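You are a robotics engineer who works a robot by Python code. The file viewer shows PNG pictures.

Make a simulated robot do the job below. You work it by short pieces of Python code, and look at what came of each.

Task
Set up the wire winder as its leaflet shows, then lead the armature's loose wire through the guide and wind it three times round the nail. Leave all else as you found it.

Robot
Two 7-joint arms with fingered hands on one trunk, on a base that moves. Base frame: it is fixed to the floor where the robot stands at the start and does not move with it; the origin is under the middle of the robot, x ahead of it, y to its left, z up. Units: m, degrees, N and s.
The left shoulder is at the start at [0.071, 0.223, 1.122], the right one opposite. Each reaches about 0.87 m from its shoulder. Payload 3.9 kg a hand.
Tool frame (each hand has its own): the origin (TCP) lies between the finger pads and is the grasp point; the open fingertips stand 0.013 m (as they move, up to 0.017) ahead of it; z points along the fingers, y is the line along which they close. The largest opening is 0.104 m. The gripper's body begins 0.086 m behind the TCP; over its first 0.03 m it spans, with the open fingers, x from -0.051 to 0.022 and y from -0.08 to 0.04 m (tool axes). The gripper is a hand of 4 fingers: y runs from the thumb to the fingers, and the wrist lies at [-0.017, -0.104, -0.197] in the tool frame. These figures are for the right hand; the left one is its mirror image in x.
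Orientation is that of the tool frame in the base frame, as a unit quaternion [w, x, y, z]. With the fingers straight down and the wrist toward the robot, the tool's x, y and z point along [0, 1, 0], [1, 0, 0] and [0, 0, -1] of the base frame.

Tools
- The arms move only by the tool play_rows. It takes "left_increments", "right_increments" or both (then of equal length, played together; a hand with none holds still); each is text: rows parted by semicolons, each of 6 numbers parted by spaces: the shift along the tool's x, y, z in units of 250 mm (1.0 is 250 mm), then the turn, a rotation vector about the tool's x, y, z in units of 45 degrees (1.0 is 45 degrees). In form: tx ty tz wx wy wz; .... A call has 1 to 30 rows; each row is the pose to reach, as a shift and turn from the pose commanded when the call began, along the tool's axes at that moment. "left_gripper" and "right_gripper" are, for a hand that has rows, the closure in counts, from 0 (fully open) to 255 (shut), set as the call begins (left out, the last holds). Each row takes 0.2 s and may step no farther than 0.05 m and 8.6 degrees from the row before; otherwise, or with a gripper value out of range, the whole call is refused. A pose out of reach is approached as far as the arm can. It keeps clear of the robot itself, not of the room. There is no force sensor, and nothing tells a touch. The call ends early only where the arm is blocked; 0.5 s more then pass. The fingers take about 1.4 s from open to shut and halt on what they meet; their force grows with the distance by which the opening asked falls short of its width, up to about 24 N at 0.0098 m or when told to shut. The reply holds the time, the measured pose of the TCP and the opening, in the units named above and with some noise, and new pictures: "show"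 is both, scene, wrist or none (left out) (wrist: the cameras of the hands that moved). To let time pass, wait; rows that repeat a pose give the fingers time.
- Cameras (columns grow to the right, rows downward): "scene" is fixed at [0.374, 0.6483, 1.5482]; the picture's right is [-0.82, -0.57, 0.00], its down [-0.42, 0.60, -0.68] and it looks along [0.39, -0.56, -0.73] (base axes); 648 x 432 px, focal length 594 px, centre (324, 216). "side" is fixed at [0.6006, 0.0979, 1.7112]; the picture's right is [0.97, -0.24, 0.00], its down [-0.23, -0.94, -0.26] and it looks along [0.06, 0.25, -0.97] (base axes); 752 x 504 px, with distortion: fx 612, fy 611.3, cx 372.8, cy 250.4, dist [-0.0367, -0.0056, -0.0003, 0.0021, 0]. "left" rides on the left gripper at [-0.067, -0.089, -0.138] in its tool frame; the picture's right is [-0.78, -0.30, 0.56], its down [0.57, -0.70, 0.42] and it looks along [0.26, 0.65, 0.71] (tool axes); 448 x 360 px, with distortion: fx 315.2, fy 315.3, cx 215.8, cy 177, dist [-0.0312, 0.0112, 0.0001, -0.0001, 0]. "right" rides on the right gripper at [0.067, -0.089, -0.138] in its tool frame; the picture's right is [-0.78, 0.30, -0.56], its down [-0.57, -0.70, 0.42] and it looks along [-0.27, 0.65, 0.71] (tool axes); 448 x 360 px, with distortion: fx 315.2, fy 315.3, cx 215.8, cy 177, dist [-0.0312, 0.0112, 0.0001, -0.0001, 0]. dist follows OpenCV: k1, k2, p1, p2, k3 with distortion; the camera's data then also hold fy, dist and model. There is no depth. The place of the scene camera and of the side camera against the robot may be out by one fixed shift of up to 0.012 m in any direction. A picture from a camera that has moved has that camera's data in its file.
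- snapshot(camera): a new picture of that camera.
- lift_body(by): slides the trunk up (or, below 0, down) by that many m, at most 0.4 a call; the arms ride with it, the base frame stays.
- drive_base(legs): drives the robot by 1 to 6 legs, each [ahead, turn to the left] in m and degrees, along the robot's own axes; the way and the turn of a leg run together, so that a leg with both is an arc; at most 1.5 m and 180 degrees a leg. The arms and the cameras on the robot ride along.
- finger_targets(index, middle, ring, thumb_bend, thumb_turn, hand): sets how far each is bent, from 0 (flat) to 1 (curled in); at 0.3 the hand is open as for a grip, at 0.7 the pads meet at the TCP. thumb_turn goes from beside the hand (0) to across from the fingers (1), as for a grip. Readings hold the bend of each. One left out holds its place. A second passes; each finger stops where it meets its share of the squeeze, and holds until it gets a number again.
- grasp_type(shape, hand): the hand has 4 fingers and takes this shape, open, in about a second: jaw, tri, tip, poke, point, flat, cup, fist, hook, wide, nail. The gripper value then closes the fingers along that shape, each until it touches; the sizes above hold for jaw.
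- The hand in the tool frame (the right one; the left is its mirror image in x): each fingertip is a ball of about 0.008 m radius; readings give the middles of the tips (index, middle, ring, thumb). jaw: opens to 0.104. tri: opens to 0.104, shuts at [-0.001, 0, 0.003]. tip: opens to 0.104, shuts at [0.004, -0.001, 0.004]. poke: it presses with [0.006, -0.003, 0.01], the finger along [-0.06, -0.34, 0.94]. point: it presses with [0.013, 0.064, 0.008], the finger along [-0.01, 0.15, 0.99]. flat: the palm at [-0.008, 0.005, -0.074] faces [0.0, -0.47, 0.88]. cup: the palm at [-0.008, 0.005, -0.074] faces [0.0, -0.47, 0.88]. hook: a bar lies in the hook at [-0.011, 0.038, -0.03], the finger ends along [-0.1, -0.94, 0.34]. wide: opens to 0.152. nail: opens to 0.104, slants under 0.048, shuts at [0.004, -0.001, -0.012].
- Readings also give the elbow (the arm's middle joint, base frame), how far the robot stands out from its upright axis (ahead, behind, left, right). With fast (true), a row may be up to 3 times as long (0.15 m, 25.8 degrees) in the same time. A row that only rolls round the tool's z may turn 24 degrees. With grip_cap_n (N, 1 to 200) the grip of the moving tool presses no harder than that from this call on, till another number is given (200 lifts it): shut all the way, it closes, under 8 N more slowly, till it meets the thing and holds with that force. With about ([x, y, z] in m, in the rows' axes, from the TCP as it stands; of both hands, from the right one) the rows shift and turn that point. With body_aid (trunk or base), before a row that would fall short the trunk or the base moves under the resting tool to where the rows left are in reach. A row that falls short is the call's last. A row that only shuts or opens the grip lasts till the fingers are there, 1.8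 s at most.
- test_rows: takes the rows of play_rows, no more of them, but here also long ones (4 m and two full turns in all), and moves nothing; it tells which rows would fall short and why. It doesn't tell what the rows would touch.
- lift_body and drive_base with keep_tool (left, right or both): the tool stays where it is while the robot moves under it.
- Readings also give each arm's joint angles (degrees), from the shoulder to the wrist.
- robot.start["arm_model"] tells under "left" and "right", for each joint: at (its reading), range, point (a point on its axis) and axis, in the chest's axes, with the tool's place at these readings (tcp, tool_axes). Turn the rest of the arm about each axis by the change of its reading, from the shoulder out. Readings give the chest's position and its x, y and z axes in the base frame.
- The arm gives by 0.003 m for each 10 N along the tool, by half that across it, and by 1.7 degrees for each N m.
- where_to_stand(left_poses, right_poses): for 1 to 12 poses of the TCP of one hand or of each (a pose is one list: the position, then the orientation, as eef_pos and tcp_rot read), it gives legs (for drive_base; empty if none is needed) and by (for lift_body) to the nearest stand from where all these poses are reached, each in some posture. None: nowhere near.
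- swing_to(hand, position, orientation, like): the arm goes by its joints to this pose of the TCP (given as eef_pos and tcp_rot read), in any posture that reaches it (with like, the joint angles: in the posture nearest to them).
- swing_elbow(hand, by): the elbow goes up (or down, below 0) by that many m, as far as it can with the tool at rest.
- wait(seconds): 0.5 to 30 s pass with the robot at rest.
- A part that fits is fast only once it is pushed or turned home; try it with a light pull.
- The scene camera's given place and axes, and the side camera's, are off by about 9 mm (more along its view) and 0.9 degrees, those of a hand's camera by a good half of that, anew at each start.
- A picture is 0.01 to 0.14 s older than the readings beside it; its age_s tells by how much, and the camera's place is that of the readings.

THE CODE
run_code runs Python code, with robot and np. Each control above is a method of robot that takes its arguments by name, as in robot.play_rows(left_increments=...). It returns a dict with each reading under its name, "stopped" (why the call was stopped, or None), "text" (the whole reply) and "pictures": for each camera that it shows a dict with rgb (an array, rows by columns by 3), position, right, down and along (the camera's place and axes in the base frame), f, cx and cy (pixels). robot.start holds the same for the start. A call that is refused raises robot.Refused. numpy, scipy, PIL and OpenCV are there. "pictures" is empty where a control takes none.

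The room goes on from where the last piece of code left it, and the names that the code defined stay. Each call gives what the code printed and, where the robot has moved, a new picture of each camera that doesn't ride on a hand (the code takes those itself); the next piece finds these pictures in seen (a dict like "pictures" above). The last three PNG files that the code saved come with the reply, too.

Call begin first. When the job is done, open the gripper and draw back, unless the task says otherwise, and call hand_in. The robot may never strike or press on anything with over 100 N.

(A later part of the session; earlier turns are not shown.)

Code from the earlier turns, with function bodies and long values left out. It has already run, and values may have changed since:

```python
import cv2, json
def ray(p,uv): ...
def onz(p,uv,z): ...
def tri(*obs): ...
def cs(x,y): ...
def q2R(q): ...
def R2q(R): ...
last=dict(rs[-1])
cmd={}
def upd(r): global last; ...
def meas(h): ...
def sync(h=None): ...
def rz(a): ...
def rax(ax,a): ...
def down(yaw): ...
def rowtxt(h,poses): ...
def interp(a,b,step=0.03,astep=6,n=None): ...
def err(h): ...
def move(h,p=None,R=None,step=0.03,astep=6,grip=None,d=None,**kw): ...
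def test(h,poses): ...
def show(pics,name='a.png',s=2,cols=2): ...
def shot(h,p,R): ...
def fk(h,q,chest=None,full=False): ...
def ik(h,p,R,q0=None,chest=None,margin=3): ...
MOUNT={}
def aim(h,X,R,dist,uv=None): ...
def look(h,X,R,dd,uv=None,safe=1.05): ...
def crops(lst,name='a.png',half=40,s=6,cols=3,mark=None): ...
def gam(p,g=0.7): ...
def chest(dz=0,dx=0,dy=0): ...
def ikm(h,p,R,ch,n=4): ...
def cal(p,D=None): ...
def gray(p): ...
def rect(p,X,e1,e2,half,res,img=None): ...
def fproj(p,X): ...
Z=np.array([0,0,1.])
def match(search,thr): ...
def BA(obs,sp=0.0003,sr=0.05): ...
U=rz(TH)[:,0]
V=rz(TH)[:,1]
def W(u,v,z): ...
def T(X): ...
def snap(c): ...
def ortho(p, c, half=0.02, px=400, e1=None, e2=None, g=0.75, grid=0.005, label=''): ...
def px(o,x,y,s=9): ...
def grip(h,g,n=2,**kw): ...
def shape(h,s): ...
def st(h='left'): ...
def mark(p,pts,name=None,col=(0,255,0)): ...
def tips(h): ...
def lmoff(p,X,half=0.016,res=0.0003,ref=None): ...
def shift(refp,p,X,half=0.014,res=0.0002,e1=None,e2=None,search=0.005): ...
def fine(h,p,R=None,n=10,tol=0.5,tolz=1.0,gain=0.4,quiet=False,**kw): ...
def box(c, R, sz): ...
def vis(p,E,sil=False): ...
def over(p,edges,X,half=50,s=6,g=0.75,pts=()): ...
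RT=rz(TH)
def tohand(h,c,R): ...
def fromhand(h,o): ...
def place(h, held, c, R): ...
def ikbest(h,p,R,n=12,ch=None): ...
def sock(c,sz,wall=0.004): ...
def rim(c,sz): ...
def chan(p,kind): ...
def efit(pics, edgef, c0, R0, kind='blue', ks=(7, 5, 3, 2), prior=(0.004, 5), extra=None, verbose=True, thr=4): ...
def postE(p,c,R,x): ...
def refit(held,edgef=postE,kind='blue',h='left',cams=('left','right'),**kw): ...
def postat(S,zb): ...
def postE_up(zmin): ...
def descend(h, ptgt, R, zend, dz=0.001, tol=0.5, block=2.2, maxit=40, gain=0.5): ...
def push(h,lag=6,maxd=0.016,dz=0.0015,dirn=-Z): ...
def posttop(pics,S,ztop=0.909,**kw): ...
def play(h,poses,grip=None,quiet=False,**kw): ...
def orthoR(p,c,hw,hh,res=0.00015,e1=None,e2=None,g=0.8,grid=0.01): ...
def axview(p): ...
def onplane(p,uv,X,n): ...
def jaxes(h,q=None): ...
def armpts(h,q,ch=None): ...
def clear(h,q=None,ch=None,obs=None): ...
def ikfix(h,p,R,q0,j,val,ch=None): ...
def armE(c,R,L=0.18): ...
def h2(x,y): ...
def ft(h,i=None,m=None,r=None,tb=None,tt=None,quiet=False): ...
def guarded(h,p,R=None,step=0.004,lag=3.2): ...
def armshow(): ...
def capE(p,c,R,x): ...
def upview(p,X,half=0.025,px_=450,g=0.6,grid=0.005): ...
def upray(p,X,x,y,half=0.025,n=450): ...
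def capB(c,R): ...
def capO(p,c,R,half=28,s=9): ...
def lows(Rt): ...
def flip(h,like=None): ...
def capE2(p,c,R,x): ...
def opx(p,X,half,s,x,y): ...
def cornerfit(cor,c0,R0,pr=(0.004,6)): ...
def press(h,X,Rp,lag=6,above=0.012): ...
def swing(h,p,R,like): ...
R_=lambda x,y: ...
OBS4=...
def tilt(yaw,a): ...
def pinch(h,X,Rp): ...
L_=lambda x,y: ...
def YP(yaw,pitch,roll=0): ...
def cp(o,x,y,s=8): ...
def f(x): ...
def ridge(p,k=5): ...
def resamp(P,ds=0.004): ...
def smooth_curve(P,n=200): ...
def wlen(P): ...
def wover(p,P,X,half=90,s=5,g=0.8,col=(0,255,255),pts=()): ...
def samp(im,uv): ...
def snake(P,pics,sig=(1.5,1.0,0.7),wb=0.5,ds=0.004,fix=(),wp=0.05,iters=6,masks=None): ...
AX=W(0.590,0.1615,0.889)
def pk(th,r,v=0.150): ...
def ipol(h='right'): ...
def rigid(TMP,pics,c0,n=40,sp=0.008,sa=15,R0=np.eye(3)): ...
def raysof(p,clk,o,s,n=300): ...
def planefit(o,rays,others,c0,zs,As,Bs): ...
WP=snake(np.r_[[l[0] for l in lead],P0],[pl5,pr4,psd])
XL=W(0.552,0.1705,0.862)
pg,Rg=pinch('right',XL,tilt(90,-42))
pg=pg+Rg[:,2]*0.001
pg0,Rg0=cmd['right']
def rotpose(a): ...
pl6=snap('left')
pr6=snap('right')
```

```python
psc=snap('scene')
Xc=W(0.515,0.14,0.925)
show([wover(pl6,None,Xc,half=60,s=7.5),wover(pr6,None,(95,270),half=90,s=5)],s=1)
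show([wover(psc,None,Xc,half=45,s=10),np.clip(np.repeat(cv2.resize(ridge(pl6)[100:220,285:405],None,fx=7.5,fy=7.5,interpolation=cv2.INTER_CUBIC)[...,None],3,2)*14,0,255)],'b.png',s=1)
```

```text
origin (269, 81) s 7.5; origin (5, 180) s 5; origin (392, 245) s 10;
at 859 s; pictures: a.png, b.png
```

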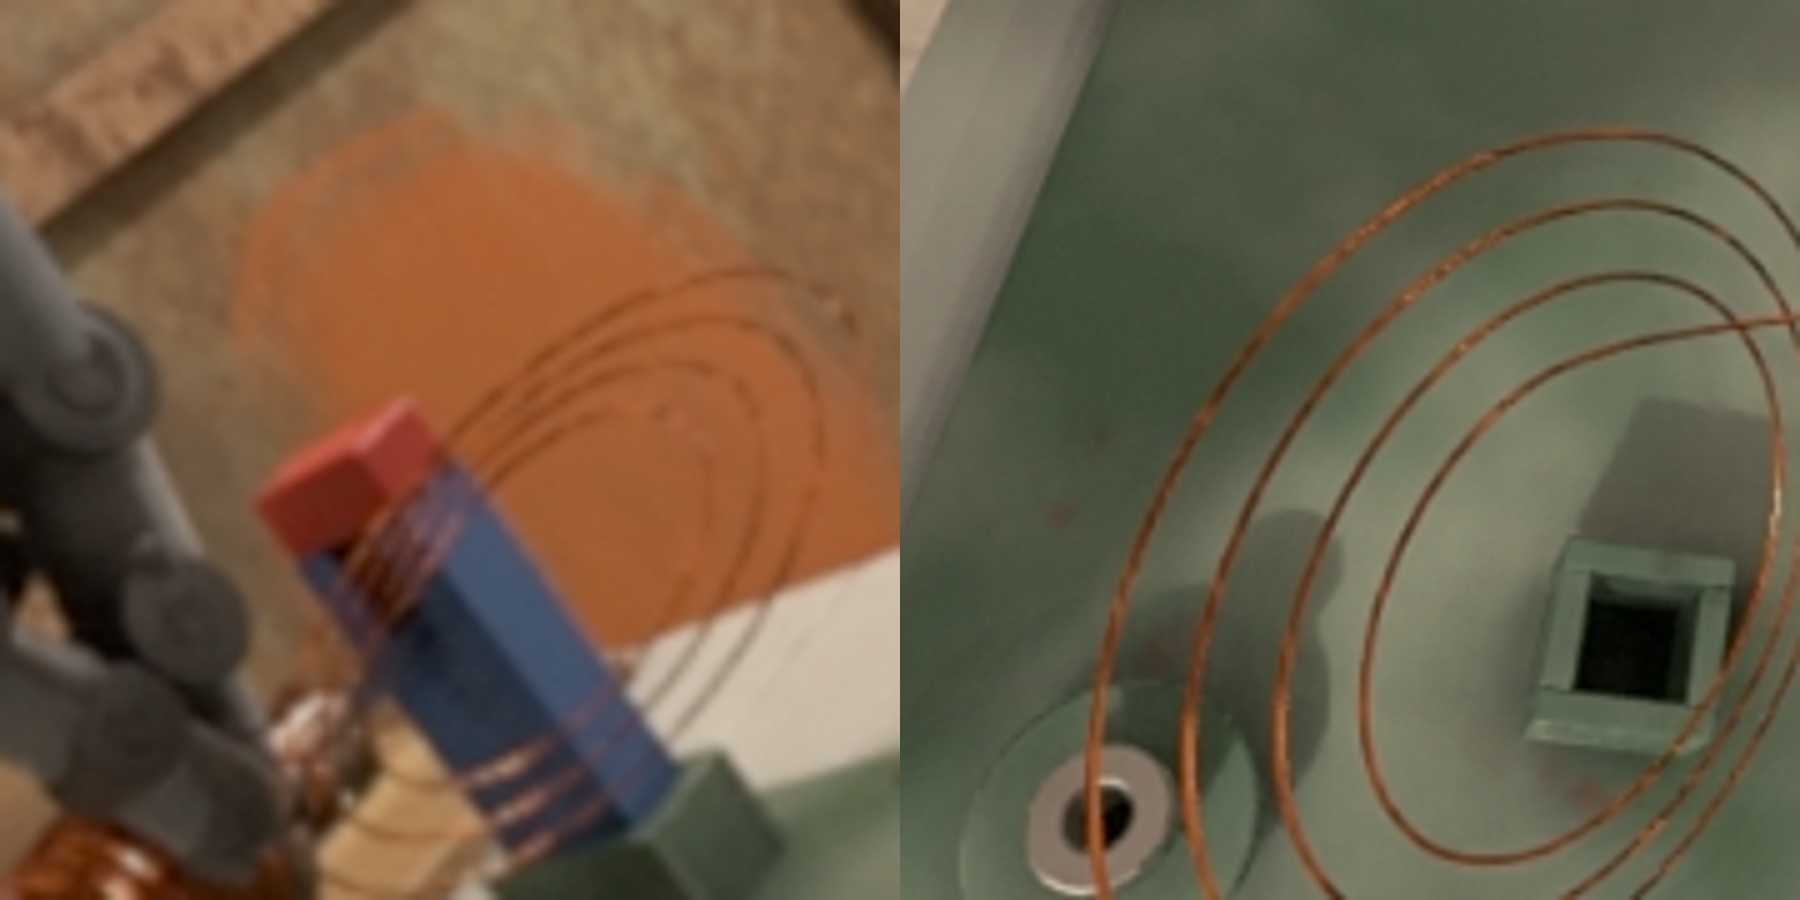

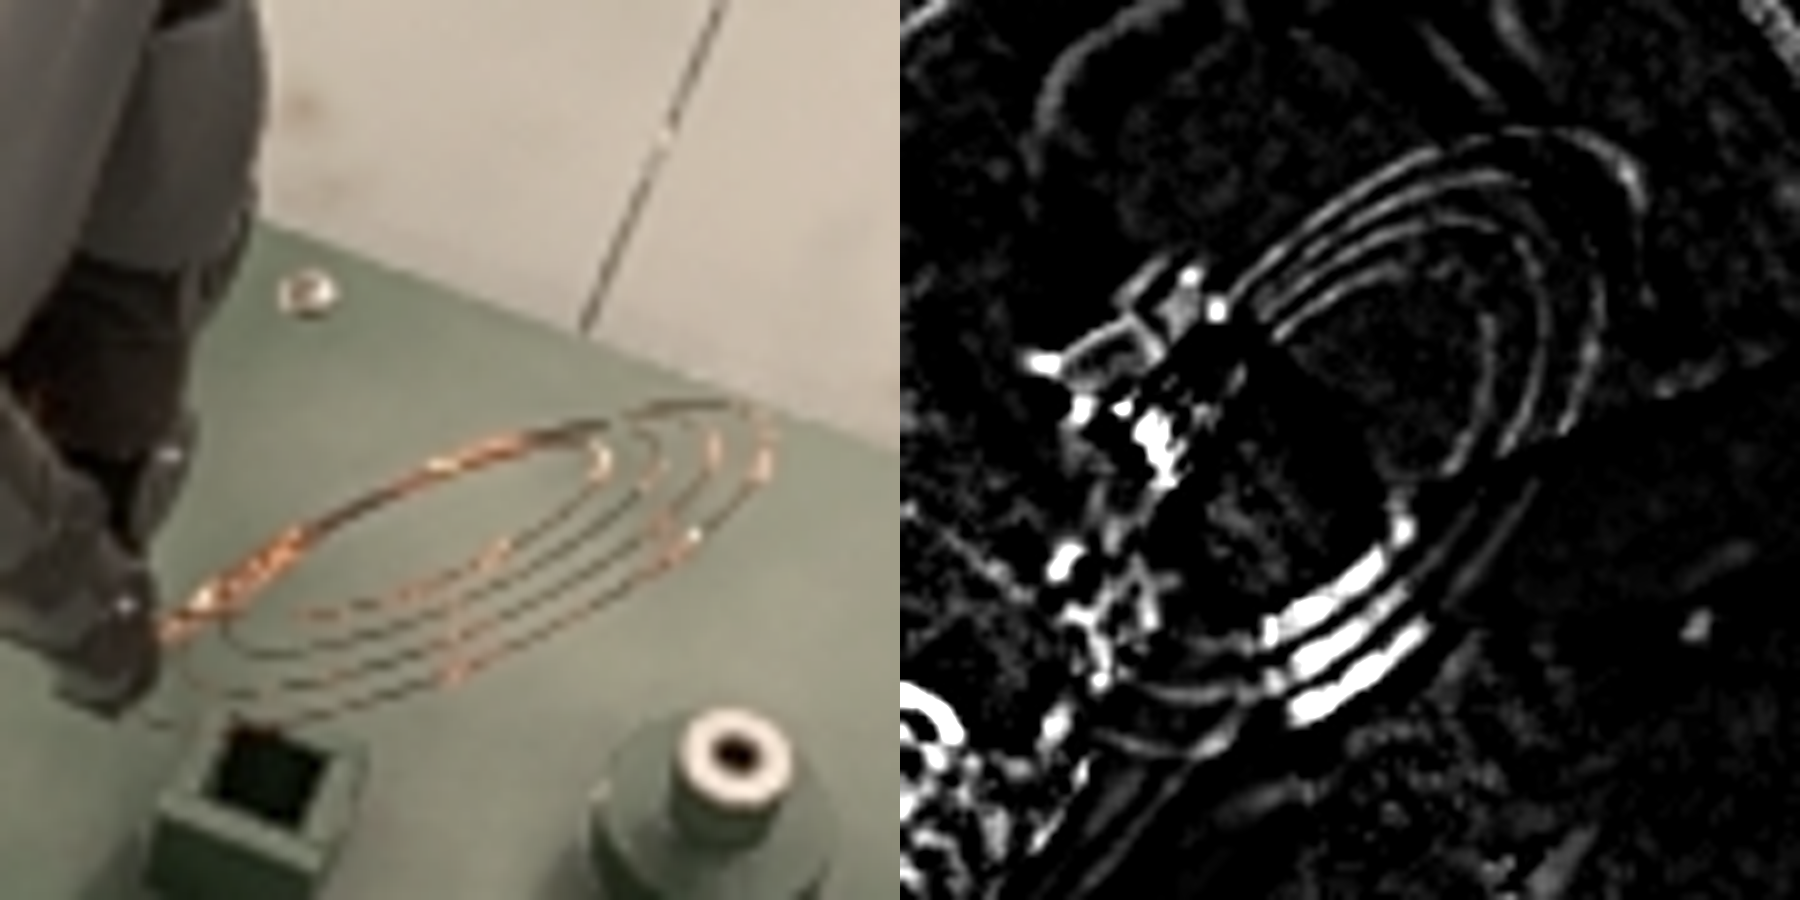

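```python
from scipy.spatial import cKDTree
def curve2d(clk,o,s,n=400): return smooth_curve([cp(o,x,y,s) for x,y in clk],n)
def fit3d(views,P0,ws=1.0,ds=0.004,it=8):
    # views: list of (pic, 2d curve); pulls the 3-D polyline onto each traced 2-D curve (where it overlaps)
    P=resamp(P0,ds); N=len(P); D=np.diff(np.eye(N),3,axis=0); Kk=np.kron(D.T@D,np.eye(3))*ws*10
    for k in range(it):
        Tn=np.gradient(P,axis=0); Tn/=np.linalg.norm(Tn,axis=1)[:,None]; A=np.zeros((3*N,3*N));B=np.zeros(3*N); rs=[]
        for p,C in views:
            uv=fproj(p,P); J=np.stack([(fproj(p,P+np.eye(3)[j]*1e-3)-uv) for j in range(3)],2); tr=cKDTree(C); dd,ii=tr.query(uv); G=np.gradient(C,axis=0); G/=np.linalg.norm(G,axis=1)[:,None]
            for j in range(N):
                if ii[j] in (0,len(C)-1): continue
                n2=np.array([-G[ii[j],1],G[ii[j],0]]); d=(C[ii[j]]-uv[j])@n2; g=n2@J[j]; A[3*j:3*j+3,3*j:3*j+3]+=np.outer(g,g); B[3*j:3*j+3]+=g*d; rs.append(d)
        for j in range(N): A[3*j:3*j+3,3*j:3*j+3]+=0.02*np.eye(3)+0.3*np.outer(Tn[j],Tn[j])
        P=P+np.linalg.solve(A+Kk,B-Kk@(P.ravel()*1000)).reshape(N,3)/1000
    print('rms px',np.round(np.std(rs),2)); return P
def stereo(pa,Ca,pb,Cb,rng_=(0.08,0.6),n=30):
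    tr=cKDTree(Cb); out=[]; ts=np.arange(*rng_,0.0005)
    for u in Ca[np.linspace(0,len(Ca)-1,n).astype(int)]:
        o,d=ray(pa,u); X=o+ts[:,None]*d; dd,ii=tr.query(fproj(pb,X)); i=dd.argmin(); out.append((X[i],dd[i],ii[i]))
    return out
cR=curve2d([(820,155),(720,132),(600,152),(480,225),(380,325),(290,440),(230,570),(198,700),(192,820),(203,897)],(5,180),5)
cL=curve2d([(330,850),(325,720),(345,580),(440,445),(540,355),(660,292),(760,270),(830,292),(857,335),(868,443)],(269,81),7.5)
cS=curve2d([(130,715),(250,732),(450,680),(600,610),(700,535),(770,440),(740,405),(680,403),(615,417),(540,440)],(392,245),10)
for X,d,i in stereo(pr6,cR,psc,cS,(0.08,0.25),15): print(T(X).round(4),round(d,1),i)
for X,d,i in stereo(pr6,cR,pl6,cL,(0.08,0.25),15): print(T(X).round(4),round(d,1),i)
```

```text
[0.5218 0.1801 0.914 ] 0.1 65
[0.5129 0.1774 0.9208] 0.1 100
[0.5049 0.1726 0.9265] 0.1 134
[0.4986 0.1676 0.9292] 0.1 162
[0.4935 0.1617 0.9307] 0.1 187
[0.4898 0.1558 0.9314] 0.1 210
[0.4867 0.1498 0.9318] 0.1 230
[0.4842 0.1442 0.9319] 0.0 247
[0.4847 0.1345 0.9481] 0.1 318
[0.4807 0.1335 0.9288] 0.1 269
[0.4799 0.1281 0.9259] 0.1 277
[0.4797 0.1229 0.9227] 0.0 284
[0.48   0.1175 0.918 ] 0.0 289
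[0.4803 0.1125 0.9086] 0.0 283
[0.4816 0.107  0.8966] 0.1 274
[0.5234 0.1866 0.9006] 0.8 0
[0.5129 0.1778 0.9199] 0.1 76
[0.5048 0.172  0.9278] 0.1 120
[0.4986 0.1668 0.931 ] 0.1 151
[0.4936 0.161  0.9325] 0.1 179
[0.49   0.1552 0.9333] 0.1 204
[0.4869 0.1493 0.9332] 0.2 227
[0.4843 0.144  0.9324] 0.3 247
[0.482  0.1387 0.9308] 0.1 266
[0.4807 0.1334 0.9293] 0.3 283
[0.4801 0.1279 0.9269] 0.0 298
[0.4799 0.1227 0.9241] 0.1 311
[0.4803 0.1173 0.9205] 0.1 325
[0.4812 0.1122 0.915 ] 0.3 342
[0.4837 0.1069 0.914 ] 1.3 342
at 859 s; pictures: none, as the robot has not moved
```

```python
S=stereo(pr6,cR,pl6,cL,(0.08,0.25),15); P0=np.array([s[0] for s in S[1:13]]+[W(0.482,0.111,0.914),W(0.486,0.106,0.908)])
WO=fit3d([(pr6,cR),(pl6,cL),(psc,cS)],P0); print(np.array([T(x) for x in WO]).round(4))
def frame(t,zd):
    t=np.array(t,float); t/=np.linalg.norm(t); z=np.array(zd,float); z=z-(z@t)*t; z/=np.linalg.norm(z); return t,z
def wpose(h,X,t,zd,back=0.001):
    # t: wire direction toward the free end (goes out on the index side); zd: wished finger direction
    t,z=frame(t,zd); x=-t if h=='left' else t; Rp=np.stack([x,np.cross(z,x),z],1); p,R=pinch(h,X,Rp); return p+R[:,2]*back,R
j=len(WO)-11; Xg=WO[j]; tg=WO[j+1]-WO[j-1]; print(T(Xg),T(tg/np.linalg.norm(tg)))
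for pit in (30,40,50):
    pg,Rg=wpose('left',Xg,tg,U*np.sin(np.radians(pit))-Z*np.cos(np.radians(pit)))
    for b in (0,0.04):
        q,e=ik('left',pg-Rg[:,2]*b,Rg); print(pit,b,q.round(0),round(e,1),T(Rg[:,2]).round(2),T(Rg[:,1]).round(2))
print(T(meas('right')[0]+meas('right')[1]@MOUNT['right'][0]), last['chest'] if 'chest' in last else [k for k in last.keys()])
```

```text
rms px 0.34
[[0.513  0.1775 0.9203]
 [0.5104 0.176  0.923 ]
 [0.5077 0.1743 0.9253]
 [0.5049 0.1724 0.9273]
 [0.5021 0.1702 0.929 ]
 [0.4993 0.1677 0.9303]
 [0.4967 0.165  0.9314]
 [0.4942 0.1619 0.9322]
 [0.4919 0.1586 0.9327]
 [0.4898 0.1551 0.933 ]
 [0.4878 0.1515 0.933 ]
 [0.4859 0.1478 0.9327]
 [0.4842 0.1441 0.9321]
 [0.4827 0.1404 0.9313]
 [0.4815 0.1368 0.9303]
 [0.4807 0.1331 0.929 ]
 [0.4801 0.1295 0.9275]
 [0.4799 0.1261 0.9258]
 [0.4799 0.1227 0.924 ]
 [0.4801 0.1195 0.9219]
 [0.4804 0.1165 0.9198]
 [0.481  0.1137 0.9177]
 [0.4818 0.1111 0.9156]
 [0.4829 0.1088 0.9135]
 [0.4844 0.1067 0.9115]]
[0.4815 0.1368 0.9303] [-0.2598 -0.9204 -0.2922]
30 0 [ -20.    6.   -7.  141.  161.   52. -169.] 57.6 [ 0.54  0.11 -0.84] [ 0.84 -0.11  0.53]
30 0.04 [-63. 144.  34. 141. 161.  77. -43.] 95.7 [ 0.54  0.11 -0.84] [ 0.84 -0.11  0.53]
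40 0 [ -37.    1.   -7.  141.  161.   20. -169.] 46.6 [ 0.66  0.05 -0.75] [ 0.75 -0.12  0.65]
40 0.04 [ -44.   -3.   -8.  141.  161.    4. -169.] 74.7 [ 0.66  0.05 -0.75] [ 0.75 -0.12  0.65]
50 0 [ -39.    9.   -4.  141.  161.   10. -158.] 31.3 [ 0.76 -0.01 -0.65] [ 0.64 -0.12  0.76]
50 0.04 [ -48.   -1.   -7.  141.  161.   -5. -165.] 56.6 [ 0.76 -0.01 -0.65] [ 0.64 -0.12  0.76]
[0.5042 0.1026 1.0656] ['stopped', 'text', 't', 'left_eef_pos', 'left_tcp_rot', 'left_grip_width', 'left_shape', 'left_bend', 'left_fingertips', 'left_joint angles', 'left_elbow', 'right_eef_pos', 'right_tcp_rot', 'right_grip_width', 'right_shape', 'right_bend', 'right_fingertips', 'right_joint angles', 'right_elbow', 'trunk travel left (down, up)', 'robot x, y, heading', 'stands out', 'chest position', 'chest axes', 'pictures', "left joints allow a turn about the tool's z of", 'left hand out of reach, approached as far as the arm can', "right joints allow a turn about the tool's z of", 'right hand out of reach, approached as far as the arm can']
at 859 s; pictures: none, as the robot has not moved
```

```python
def CH(dz=0,dx=0,dy=0): return (np.array(last['chest position'])+[dx,dy,dz],np.array(last['chest axes']).T)
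for dz,dx,dy in [(0.05,0,0),(0.1,0,0),(0.15,0,0),(0,-0.08,0.0),(0,-0.08,0.08),(0.08,-0.04,0.06)]:
    ch=CH(dz,dx,dy); s='%.2f %.2f %.2f | R:'%(dz,dx,dy)
    for a in (57.5,45,35):
        q,e=ik('right',*rotpose(a),None,ch); s+=' %d:(%d,%.0f)'%(a,q[3],e)
    s+=' | L:'
    for pit in (35,50):
        pg,Rg=wpose('left',Xg,tg,U*np.sin(np.radians(pit))-Z*np.cos(np.radians(pit)))
        b=ikbest('left',pg-Rg[:,2]*0.03,Rg,8,ch); s+=' %d:%s'%(pit,(round(b[0][0]),b[0][1]) if b else None)
    print(s)
for jj in (4,7,10):
    X=WO[jj]; t=WO[jj+1]-WO[jj-1]
    for pit in (30,45,60):
        zd=(U*0.5-V*0.86)*np.sin(np.radians(pit))-Z*np.cos(np.radians(pit))
        pg,Rg=wpose('left',X,t,zd); b=ikbest('left',pg-Rg[:,2]*0.03,Rg,8); print(jj,pit,T(Rg[:,2]).round(2),(round(b[0][0]),b[0][1]) if b else None)
```

```text
0.05 0.00 0.00 | R: 57:(51,0) 45:(71,0) 35:(80,0) | L: 35:(4, array([-33.,  19., -30., 140., -49., -44.,  43.])) 50:(11, array([-49.,  -5., -22., 133., -61.,  -3.,  43.]))
0.10 0.00 0.00 | R: 57:(42,0) 45:(65,0) 35:(74,0) | L: 35:(12, array([-35.,  19., -28., 132., -57., -37.,  54.])) 50:(20, array([-38.,  28., -20., 124., -96., -26., 106.]))
0.15 0.00 0.00 | R: 57:(20,2) 45:(57,0) 35:(67,0) | L: 35:(22, array([-41.,   3., -22., 122., -66., -20.,  54.])) 50:(29, array([ -36.,   29.,  -21.,  115., -108.,  -28.,  120.]))
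0.00 -0.08 0.00 | R: 57:(20,21) 45:(38,0) 35:(59,0) | L: 35:(9, array([-16., -11., -22., 135., -33., -51.,   6.])) 50:(12, array([-17.,  34., -25., 132., -51., -41.,  66.]))
0.00 -0.08 0.08 | R: 57:(35,0) 45:(65,0) 35:(78,0) | L: 35:(14, array([ -4.,  11., -37., 130., -45., -66.,  38.])) 50:(17, array([-18.,   9., -33., 127., -61., -38.,  50.]))
0.08 -0.04 0.06 | R: 57:(47,0) 45:(69,0) 35:(79,0) | L: 35:(18, array([-31.,  -5., -33., 126., -57., -36.,  33.])) 50:(23, array([-34.,   6., -25., 121., -91., -18.,  81.]))
4 30 [ 0.07 -0.6  -0.8 ] (25, array([-35.,  88.,   7., 119., -20.,  19., 122.]))
4 45 [ 0.24 -0.72 -0.66] (26, array([-32.,  60.,   6., 118., -41.,  25., 126.]))
4 60 [ 0.39 -0.78 -0.48] (30, array([ -25.,  104.,  -18.,  114., -111.,  -46., -131.]))
7 30 [ 0.28 -0.39 -0.88] (11, array([  18.,  125.,  -48.,  133.,  -79.,  -14., -161.]))
7 45 [ 0.45 -0.49 -0.74] (10, array([ -47.,   77.,   21.,  129., -107.,   -1., -162.]))
7 60 [ 0.6  -0.57 -0.56] (15, array([-39.,  32.,   3., 129., -50.,  13., 102.]))
10 30 [ 0.41 -0.18 -0.9 ] None
10 45 [ 0.59 -0.28 -0.76] (3, array([-50.,  97.,   5., 141., -52., -41., 137.]))
10 60 [ 0.75 -0.37 -0.55] (11, array([-42.,   3.,   3., 133., -82.,  22., 103.]))
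at 859 s; pictures: none, as the robot has not moved
```

```python
b4=(meas('left'),meas('right'))
r=upd(robot.lift_body(by=0.11,keep_tool='both')); print(r['stopped'],last['chest position'],last['left_joint angles'],last['right_joint angles'])
print(T(meas('left')[0]-b4[0][0])*1000,T(meas('right')[0]-b4[1][0])*1000); print(r['text'][:300])
st('left'); st('right')
pl6=snap('left'); pr6=snap('right'); psc=snap('scene')
show([wover(pl6,WO,Xc,half=60,s=5),wover(pr6,WO,(95,270),half=90,s=10/3),wover(psc,WO,Xc,half=50,s=6)],s=1,cols=3)
```

```text
None [-0.0006, -0.0001, 1.2692] [-29.2, 30.3, 26.7, 114.1, 115.1, -54.9, -75.8] [75.7, -9.9, -65.7, 35.0, 95.4, -58.8, -29.7]
[-2.6037 -0.5297 -1.1   ] [ 0.0475  1.7111 -1.4   ]
t: 861.7
left_eef_pos: [0.4313, 0.367, 0.9435]
left_tcp_rot: [0.343, 0.824, 0.416, 0.173]
left_grip_width: 0.0387
left_shape: tip
left_bend: [0.56, 0.93, 0.95, 0.55, 1.0]
left_fingertips: [[-0.0093, 0.0258, 0.0043], [0.0106, -0.0023, -0.0459], [0.0302, -0.0066, -0.0543], [-0.0007, -0.0279, 0.0031]]

left uvz [0.4798 0.3009 0.9435] err [-0.74  0.69 -1.76] [-0.15 -0.13  0.27] w 0.0387 tips [[-9.3, 25.8, 4.3], [10.6, -2.3, -45.9], [-0.7, -27.9, 3.1]]
right uvz [0.5548 0.1721 0.9065] err [ 1.57  2.29 -3.98] [-0.35  0.14  0.13] w 0.0 tips [[6.9, 0.6, 3.7], [-11.0, -2.6, -57.3], [-2.3, -3.5, 2.2]]
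origin (269, 81) s 5; origin (5, 180) s 3.3333333333333335; origin (387, 240) s 6;
at 862 s; pictures: scene, side, a.png
```

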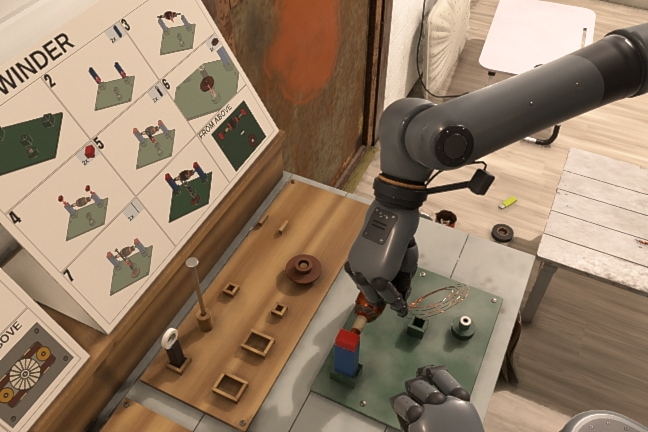

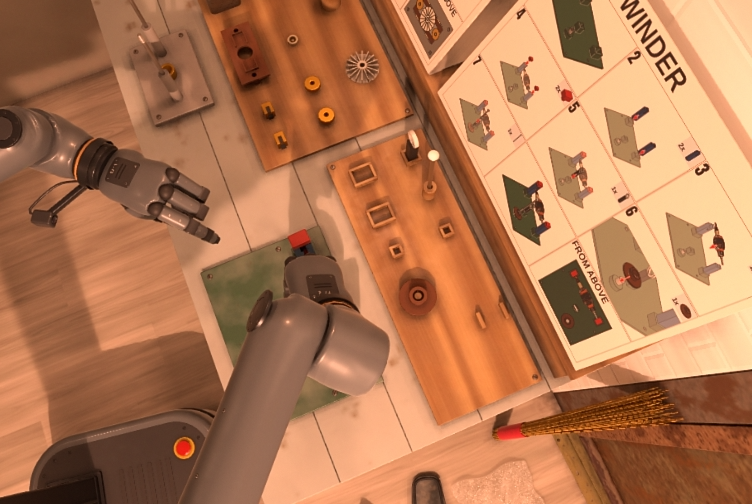

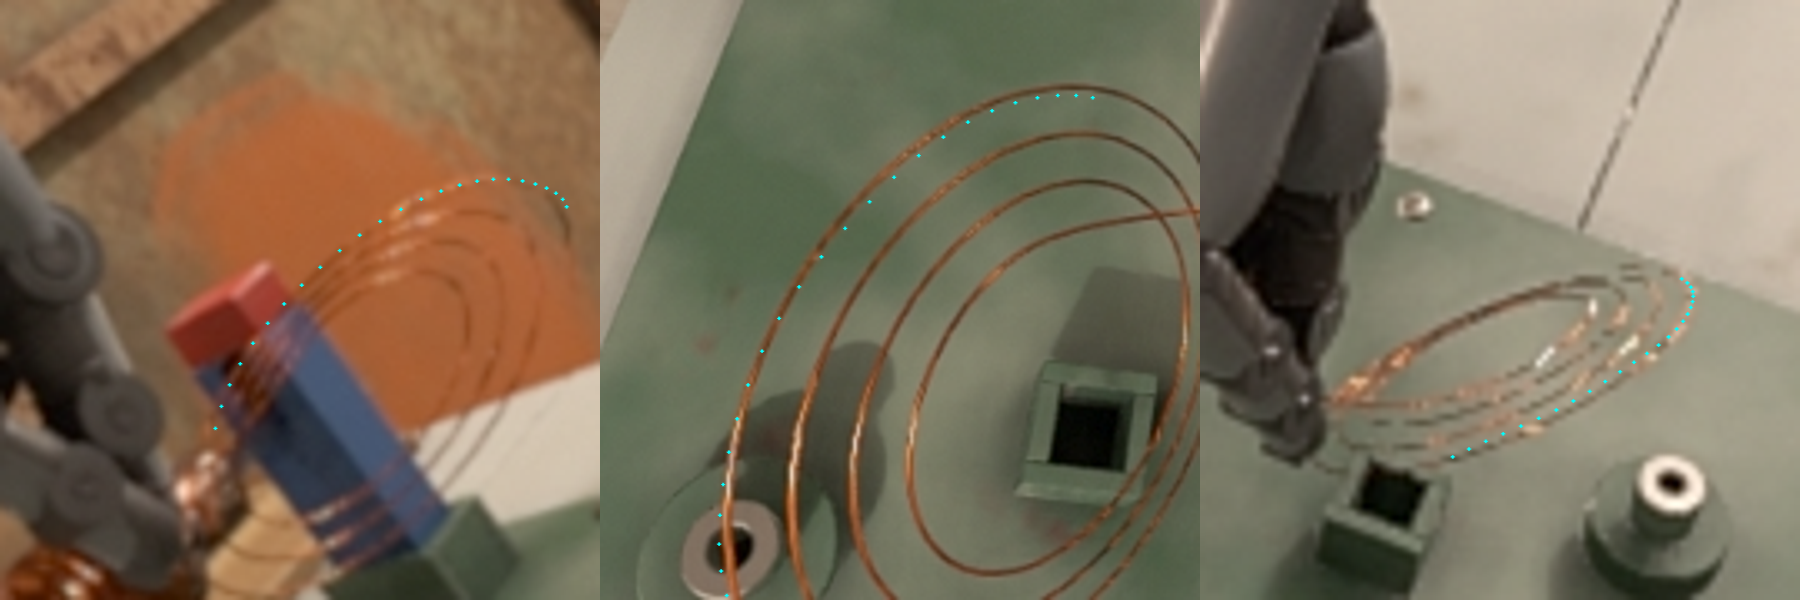

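```python
WO=snake(WO,[pl6,pr6,psc],iters=4); j=len(WO)-10; Xg=WO[j]; tg=WO[j+1]-WO[j-1]; print(T(Xg),T(tg/np.linalg.norm(tg)))
pit=45; pg,Rg=wpose('left',Xg,tg,U*np.sin(np.radians(pit))-Z*np.cos(np.radians(pit)))
print(np.round(RT.T@Rg,2),T(pg+Rg@MOUNT['left'][0]))
path=interp(cmd['left'],(pg-Rg[:,2]*0.055+V*0.10,Rg),0.02,5); path+=interp(path[-1],(pg-Rg[:,2]*0.055,Rg),0.02,5)
def qpath(h,path,every=3):
    q=np.array(last[h+'_joint angles'])
    for k,(p,R) in enumerate(path):
        q,e=ik(h,p,R,q)
        if k%every==0 or k==len(path)-1: print(k,q.round(0),round(e,1),round(clear(h,q,obs=OBS4),3))
qpath('left',path); r=test('left',path)
```

```text
[0.4812 0.1368 0.929 ] [-0.1892 -0.9393 -0.2862]
[[-0.    0.69  0.72]
 [ 1.   -0.07  0.06]
 [ 0.09  0.72 -0.69]] [0.3189 0.0721 0.9565]
0 [-32.  28.  26. 119. 112. -49. -74.] 0.0 0.086
3 [-42.  23.  19. 133.  96. -30. -65.] 0.0 0.157
6 [-48.  14.   3. 141.  52. -14. -39.] 0.0 0.188
9 [-52.  -7. -12. 141.   9.  -9. -22.] 0.0 0.195
12 [-56. -16. -24. 140.   1.  -8. -28.] 0.0 0.195
14 [-58. -20. -30. 133. -29.  -1.  -4.] 0.9 0.195
every row is in reach
left fingertips at the last pose, as now bent (base frame): [[0.439, 0.192, 0.984], [0.38, 0.202, 1.0], [0.369, 0.22, 1.004], [0.399, 0.199, 0.947]]
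at 862 s; pictures: scene, side
```

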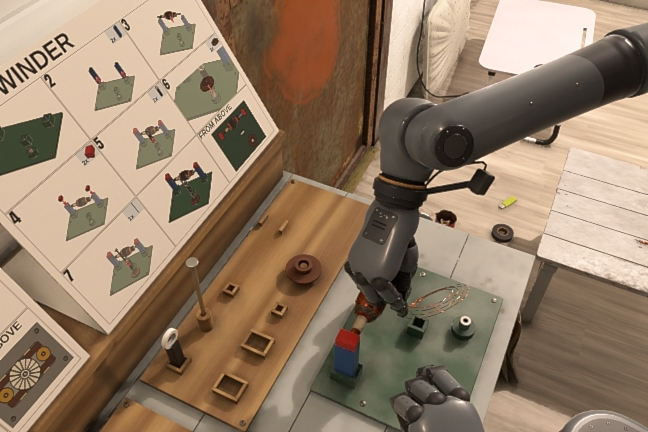

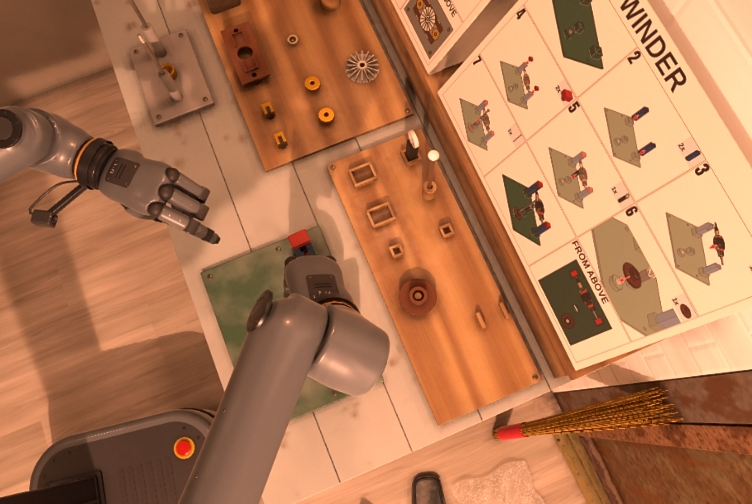

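```python
def wpose(h,X,t,zd,back=0.001,lean=0):
    t,z=frame(t,zd); x=-t if h=='left' else t; Rp=np.stack([x,np.cross(z,x),z],1)
    Rp=Rp@rax((0,1,0),-lean if h=='left' else lean)   # lean>0: fingers point partly toward the free end
    p,R=pinch(h,X,Rp); return p+R[:,2]*back,R
zd=U*np.sin(np.radians(pit))-Z*np.cos(np.radians(pit))
pg,Rg=wpose('left',Xg,tg,zd,lean=22); print(np.round(RT.T@Rg,2))
path=interp(cmd['left'],(pg-Rg[:,2]*0.05+V*0.08,Rg),0.02,5); path+=interp(path[-1],(pg-Rg[:,2]*0.05,Rg),0.02,5)
qpath('left',path+[(pg,Rg)],2)
grip('left',185)
play('left',path); print(last['left_joint angles'])
pl7=snap('left'); pr7=snap('right'); psc=snap('scene')
show([wover(pl7,WO,Xg,half=90,s=5,pts=tips('left')),wover(pr7,WO,(95,270),half=90,s=5,pts=tips('left'))],s=1)
```

```text
[[ 0.25  0.76  0.6 ]
 [ 0.95 -0.08 -0.29]
 [-0.18  0.64 -0.75]]
0 [-32.  29.  25. 119. 112. -49. -72.] 0.0 0.084
2 [-39.  28.  21. 129. 103. -36. -61.] 0.0 0.13
4 [-43.  23.  14. 137.  80. -26. -42.] 0.0 0.175
6 [-47.  21.   1. 141.  37. -16.  -7.] 0.0 0.195
8 [-46.  16.  -8. 141.  21. -16.   1.] 0.0 0.195
10 [-45.   9. -15. 141.  12. -19.  -1.] 0.0 0.195
11 [-38.   6. -15. 131.  12. -17.  -2.] 0.0 0.148
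left uvz [0.4529 0.1556 0.9677] err mm [ 1.5 -0.4 -0.3] deg [-0.1  0.  -0. ] w 0.0304
[-45.2, 4.3, -13.5, 142.2, 19.7, -22.1, -10.8]
origin (166, 165) s 5; origin (5, 180) s 5;
at 866 s; pictures: scene, side, a.png
```

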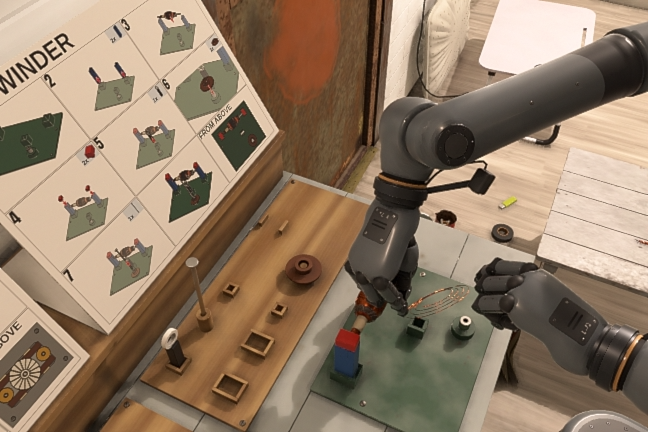

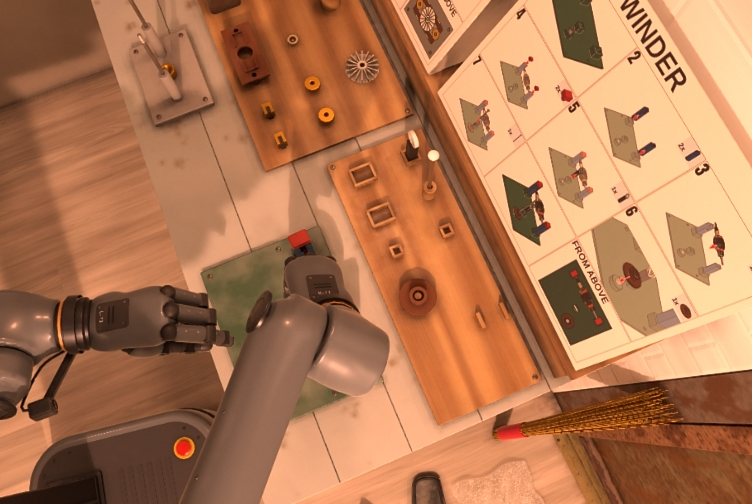

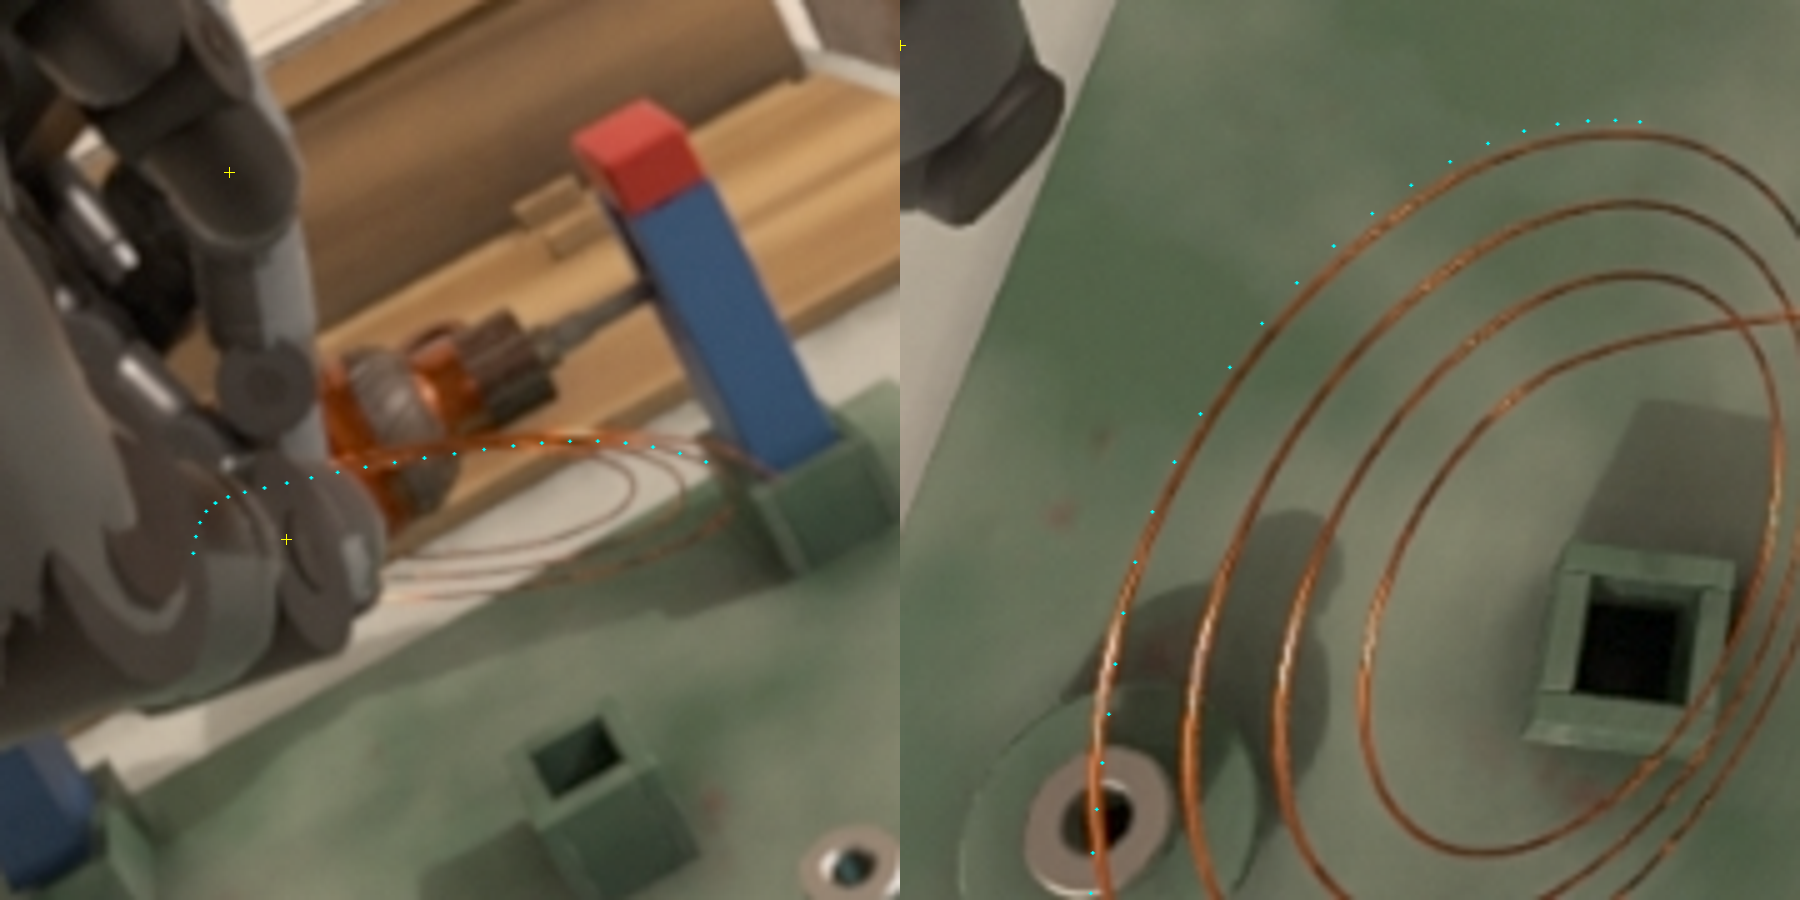

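```python
WO=snake(WO,[pl7,pr7,psc],iters=4); j=len(WO)-10; Xg=WO[j]; tg=WO[j+1]-WO[j-1]; print(T(Xg),T(tg/np.linalg.norm(tg)))
pg,Rg=wpose('left',Xg,tg,zd,lean=22,back=0.0005)
move('left',pg-Rg[:,2]*0.015,Rg,step=0.01)
fine('left',pg,Rg,step=0.005,tol=0.7)
pl7=snap('left'); pr7=snap('right'); psc=snap('scene')
WO=snake(WO,[pl7,pr7],iters=4)
print([np.round(tohand('left',x,np.eye(3))[0]*1000,1).tolist() for x in WO[j-3:j+4]],np.array(last['left_fingertips'])[[0,3]]*1000)
show([wover(pl7,WO,Xg,half=90,s=5,pts=tips('left')),wover(pr7,WO,(95,270),half=90,s=5,pts=tips('left'))],s=1)
```

```text
[0.4823 0.1373 0.9297] [-0.2292 -0.9556 -0.1849]
left uvz [0.4743 0.1473 0.943 ] err mm [ 0.5 -0.6  0.7] deg [-0.  -0.2  0.2] w 0.0304
left uvz [0.482  0.1419 0.9306] off [-0.3 -0.2 -0.7] [-0.15 -0.1  -0.34] w 0.0304 it 4
[[6.3, 3.2, 0.0], [2.7, 1.7, 1.0], [-0.9, 0.2, 2.2], [-4.4, -1.1, 3.8], [-7.7, -2.2, 5.6], [-10.9, -3.2, 7.7], [-13.9, -3.9, 10.1]] [[ -8.7  20.9   3.8]
 [  0.2 -23.1   3.5]]
origin (127, 148) s 5; origin (5, 180) s 5;
at 871 s; pictures: scene, side, a.png
```

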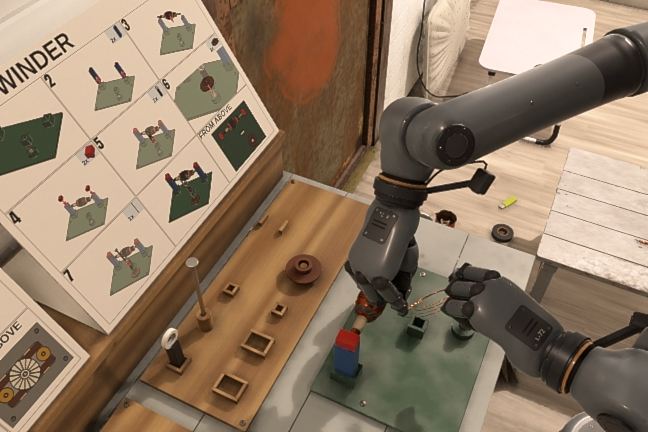

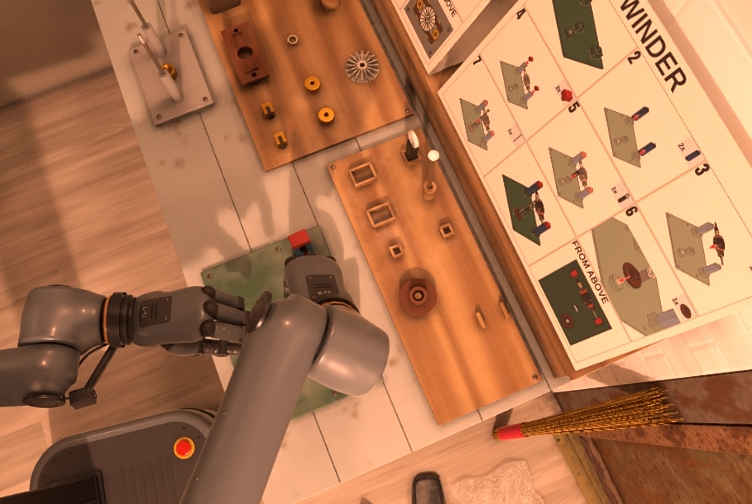

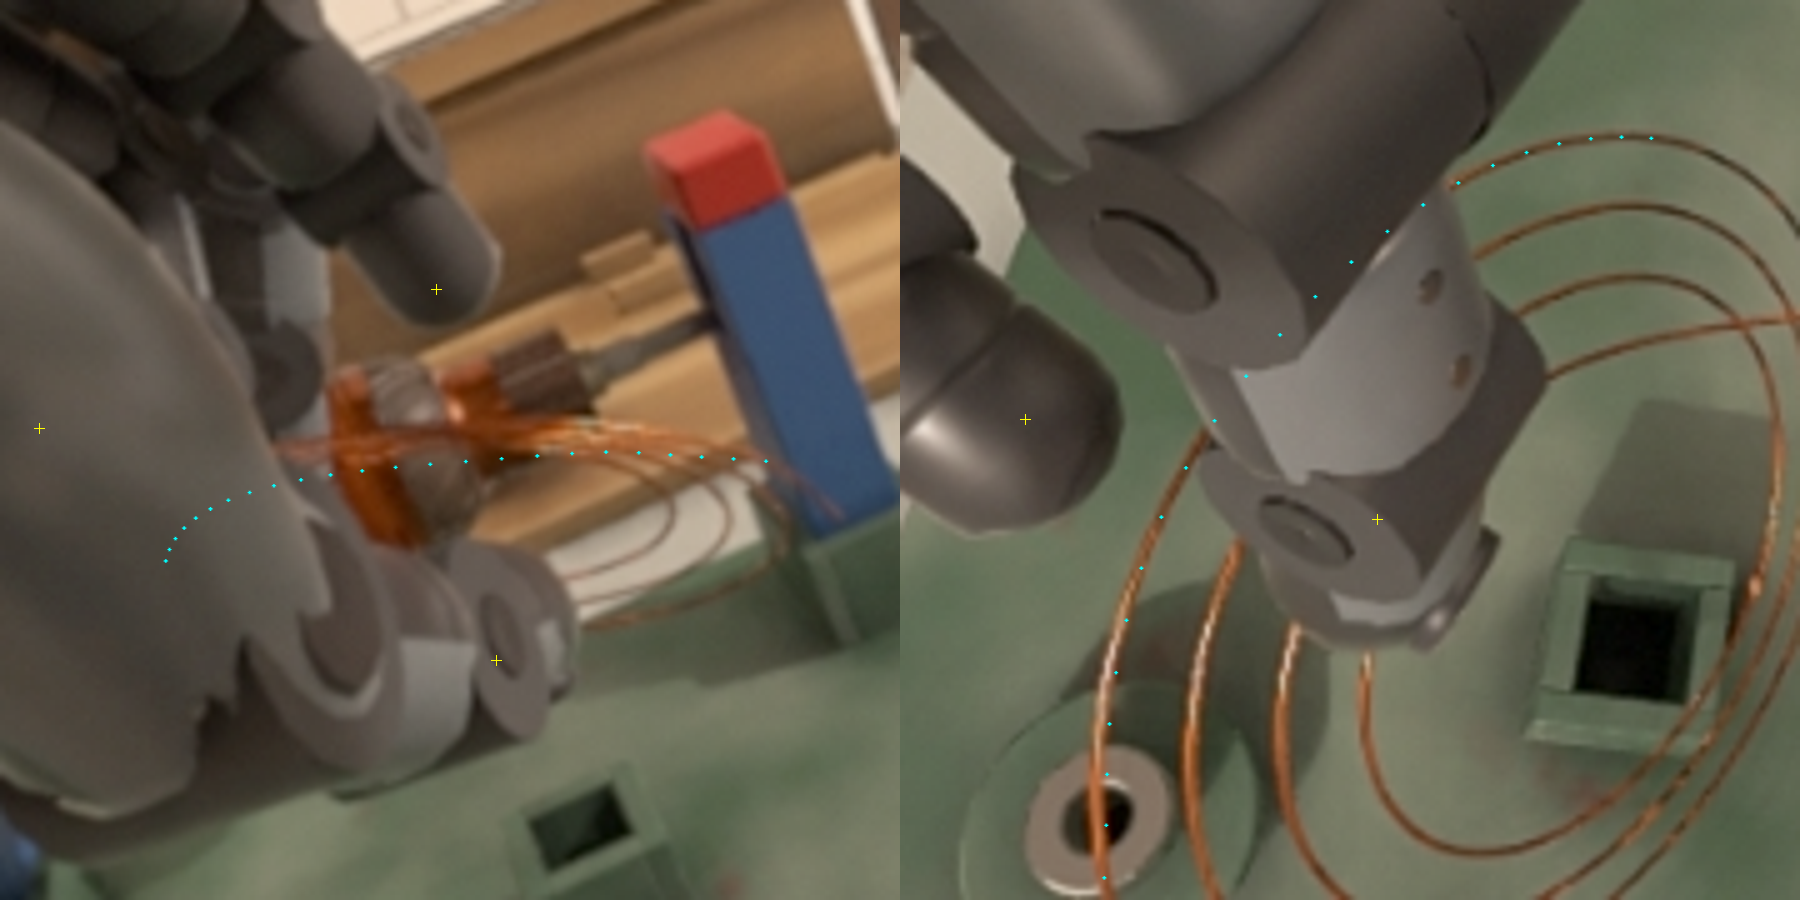

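```python
cL=curve2d([(280,445),(400,431),(480,422),(560,418),(640,423),(720,442),(790,475),(840,515)],(127,148),5)
cR=curve2d([(820,156),(720,135),(600,155),(480,228),(380,327),(290,445),(232,570),(201,700),(195,820),(207,897)],(5,180),5)
WO=fit3d([(pl7,cL),(pr7,cR)],WO); j=len(WO)-10
print([np.round(tohand('left',x,np.eye(3))[0]*1000,1).tolist() for x in WO[j-3:j+4]])
psc=snap('scene')
show([wover(pl7,WO,Xg,half=90,s=10/3),wover(pr7,WO,(95,270),half=90,s=10/3),wover(psc,WO,Xc,half=50,s=6)],s=1,cols=3)
```

```text
rms px 0.07
[[4.5, 5.9, -2.4], [0.7, 4.3, -1.5], [-3.1, 2.8, -0.3], [-6.8, 1.5, 1.3], [-10.3, 0.4, 3.2], [-13.5, -0.6, 5.5], [-16.5, -1.6, 8.1]]
origin (127, 148) s 3.3333333333333335; origin (5, 180) s 3.3333333333333335; origin (387, 240) s 6;
at 871 s; pictures: a.png
```

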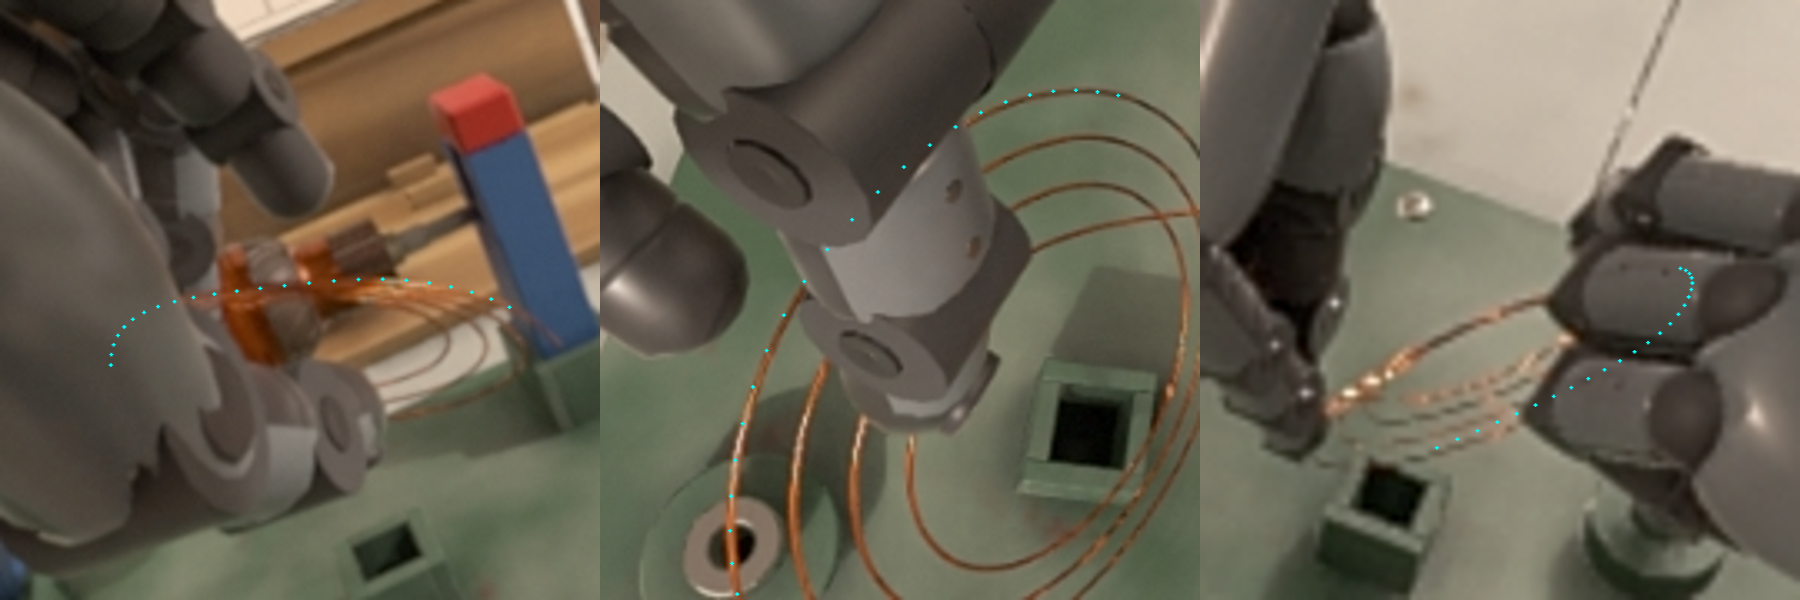

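```python
pm,Rr=meas('left'); pg=pm+Rr@np.array([0,0.0022,-0.0020])
fine('left',pg,Rg,tol=0.6)
print(grip('left',225,grip_cap_n=6)[0]); print(grip('left',255,n=3,grip_cap_n=6))
pl7=snap('left'); pr7=snap('right')
show([wover(pl7,WO,Xg,half=90,s=5,pts=tips('left')),wover(pr7,WO,(95,270),half=90,s=5,pts=tips('left'))],s=1)
```

```text
left uvz [0.4816 0.1427 0.9337] off [-1.   0.1  0.3] [-0.24 -0.07 -0.12] w 0.0304 it 9
0.011
(0.0, array([[-0.0075,  0.    ,  0.0027],
       [ 0.011 , -0.0026, -0.0513],
       [ 0.0303, -0.0073, -0.059 ],
       [ 0.0021, -0.0063,  0.003 ]]))
origin (128, 150) s 5; origin (5, 180) s 5;
at 879 s; pictures: scene, side, a.png
```

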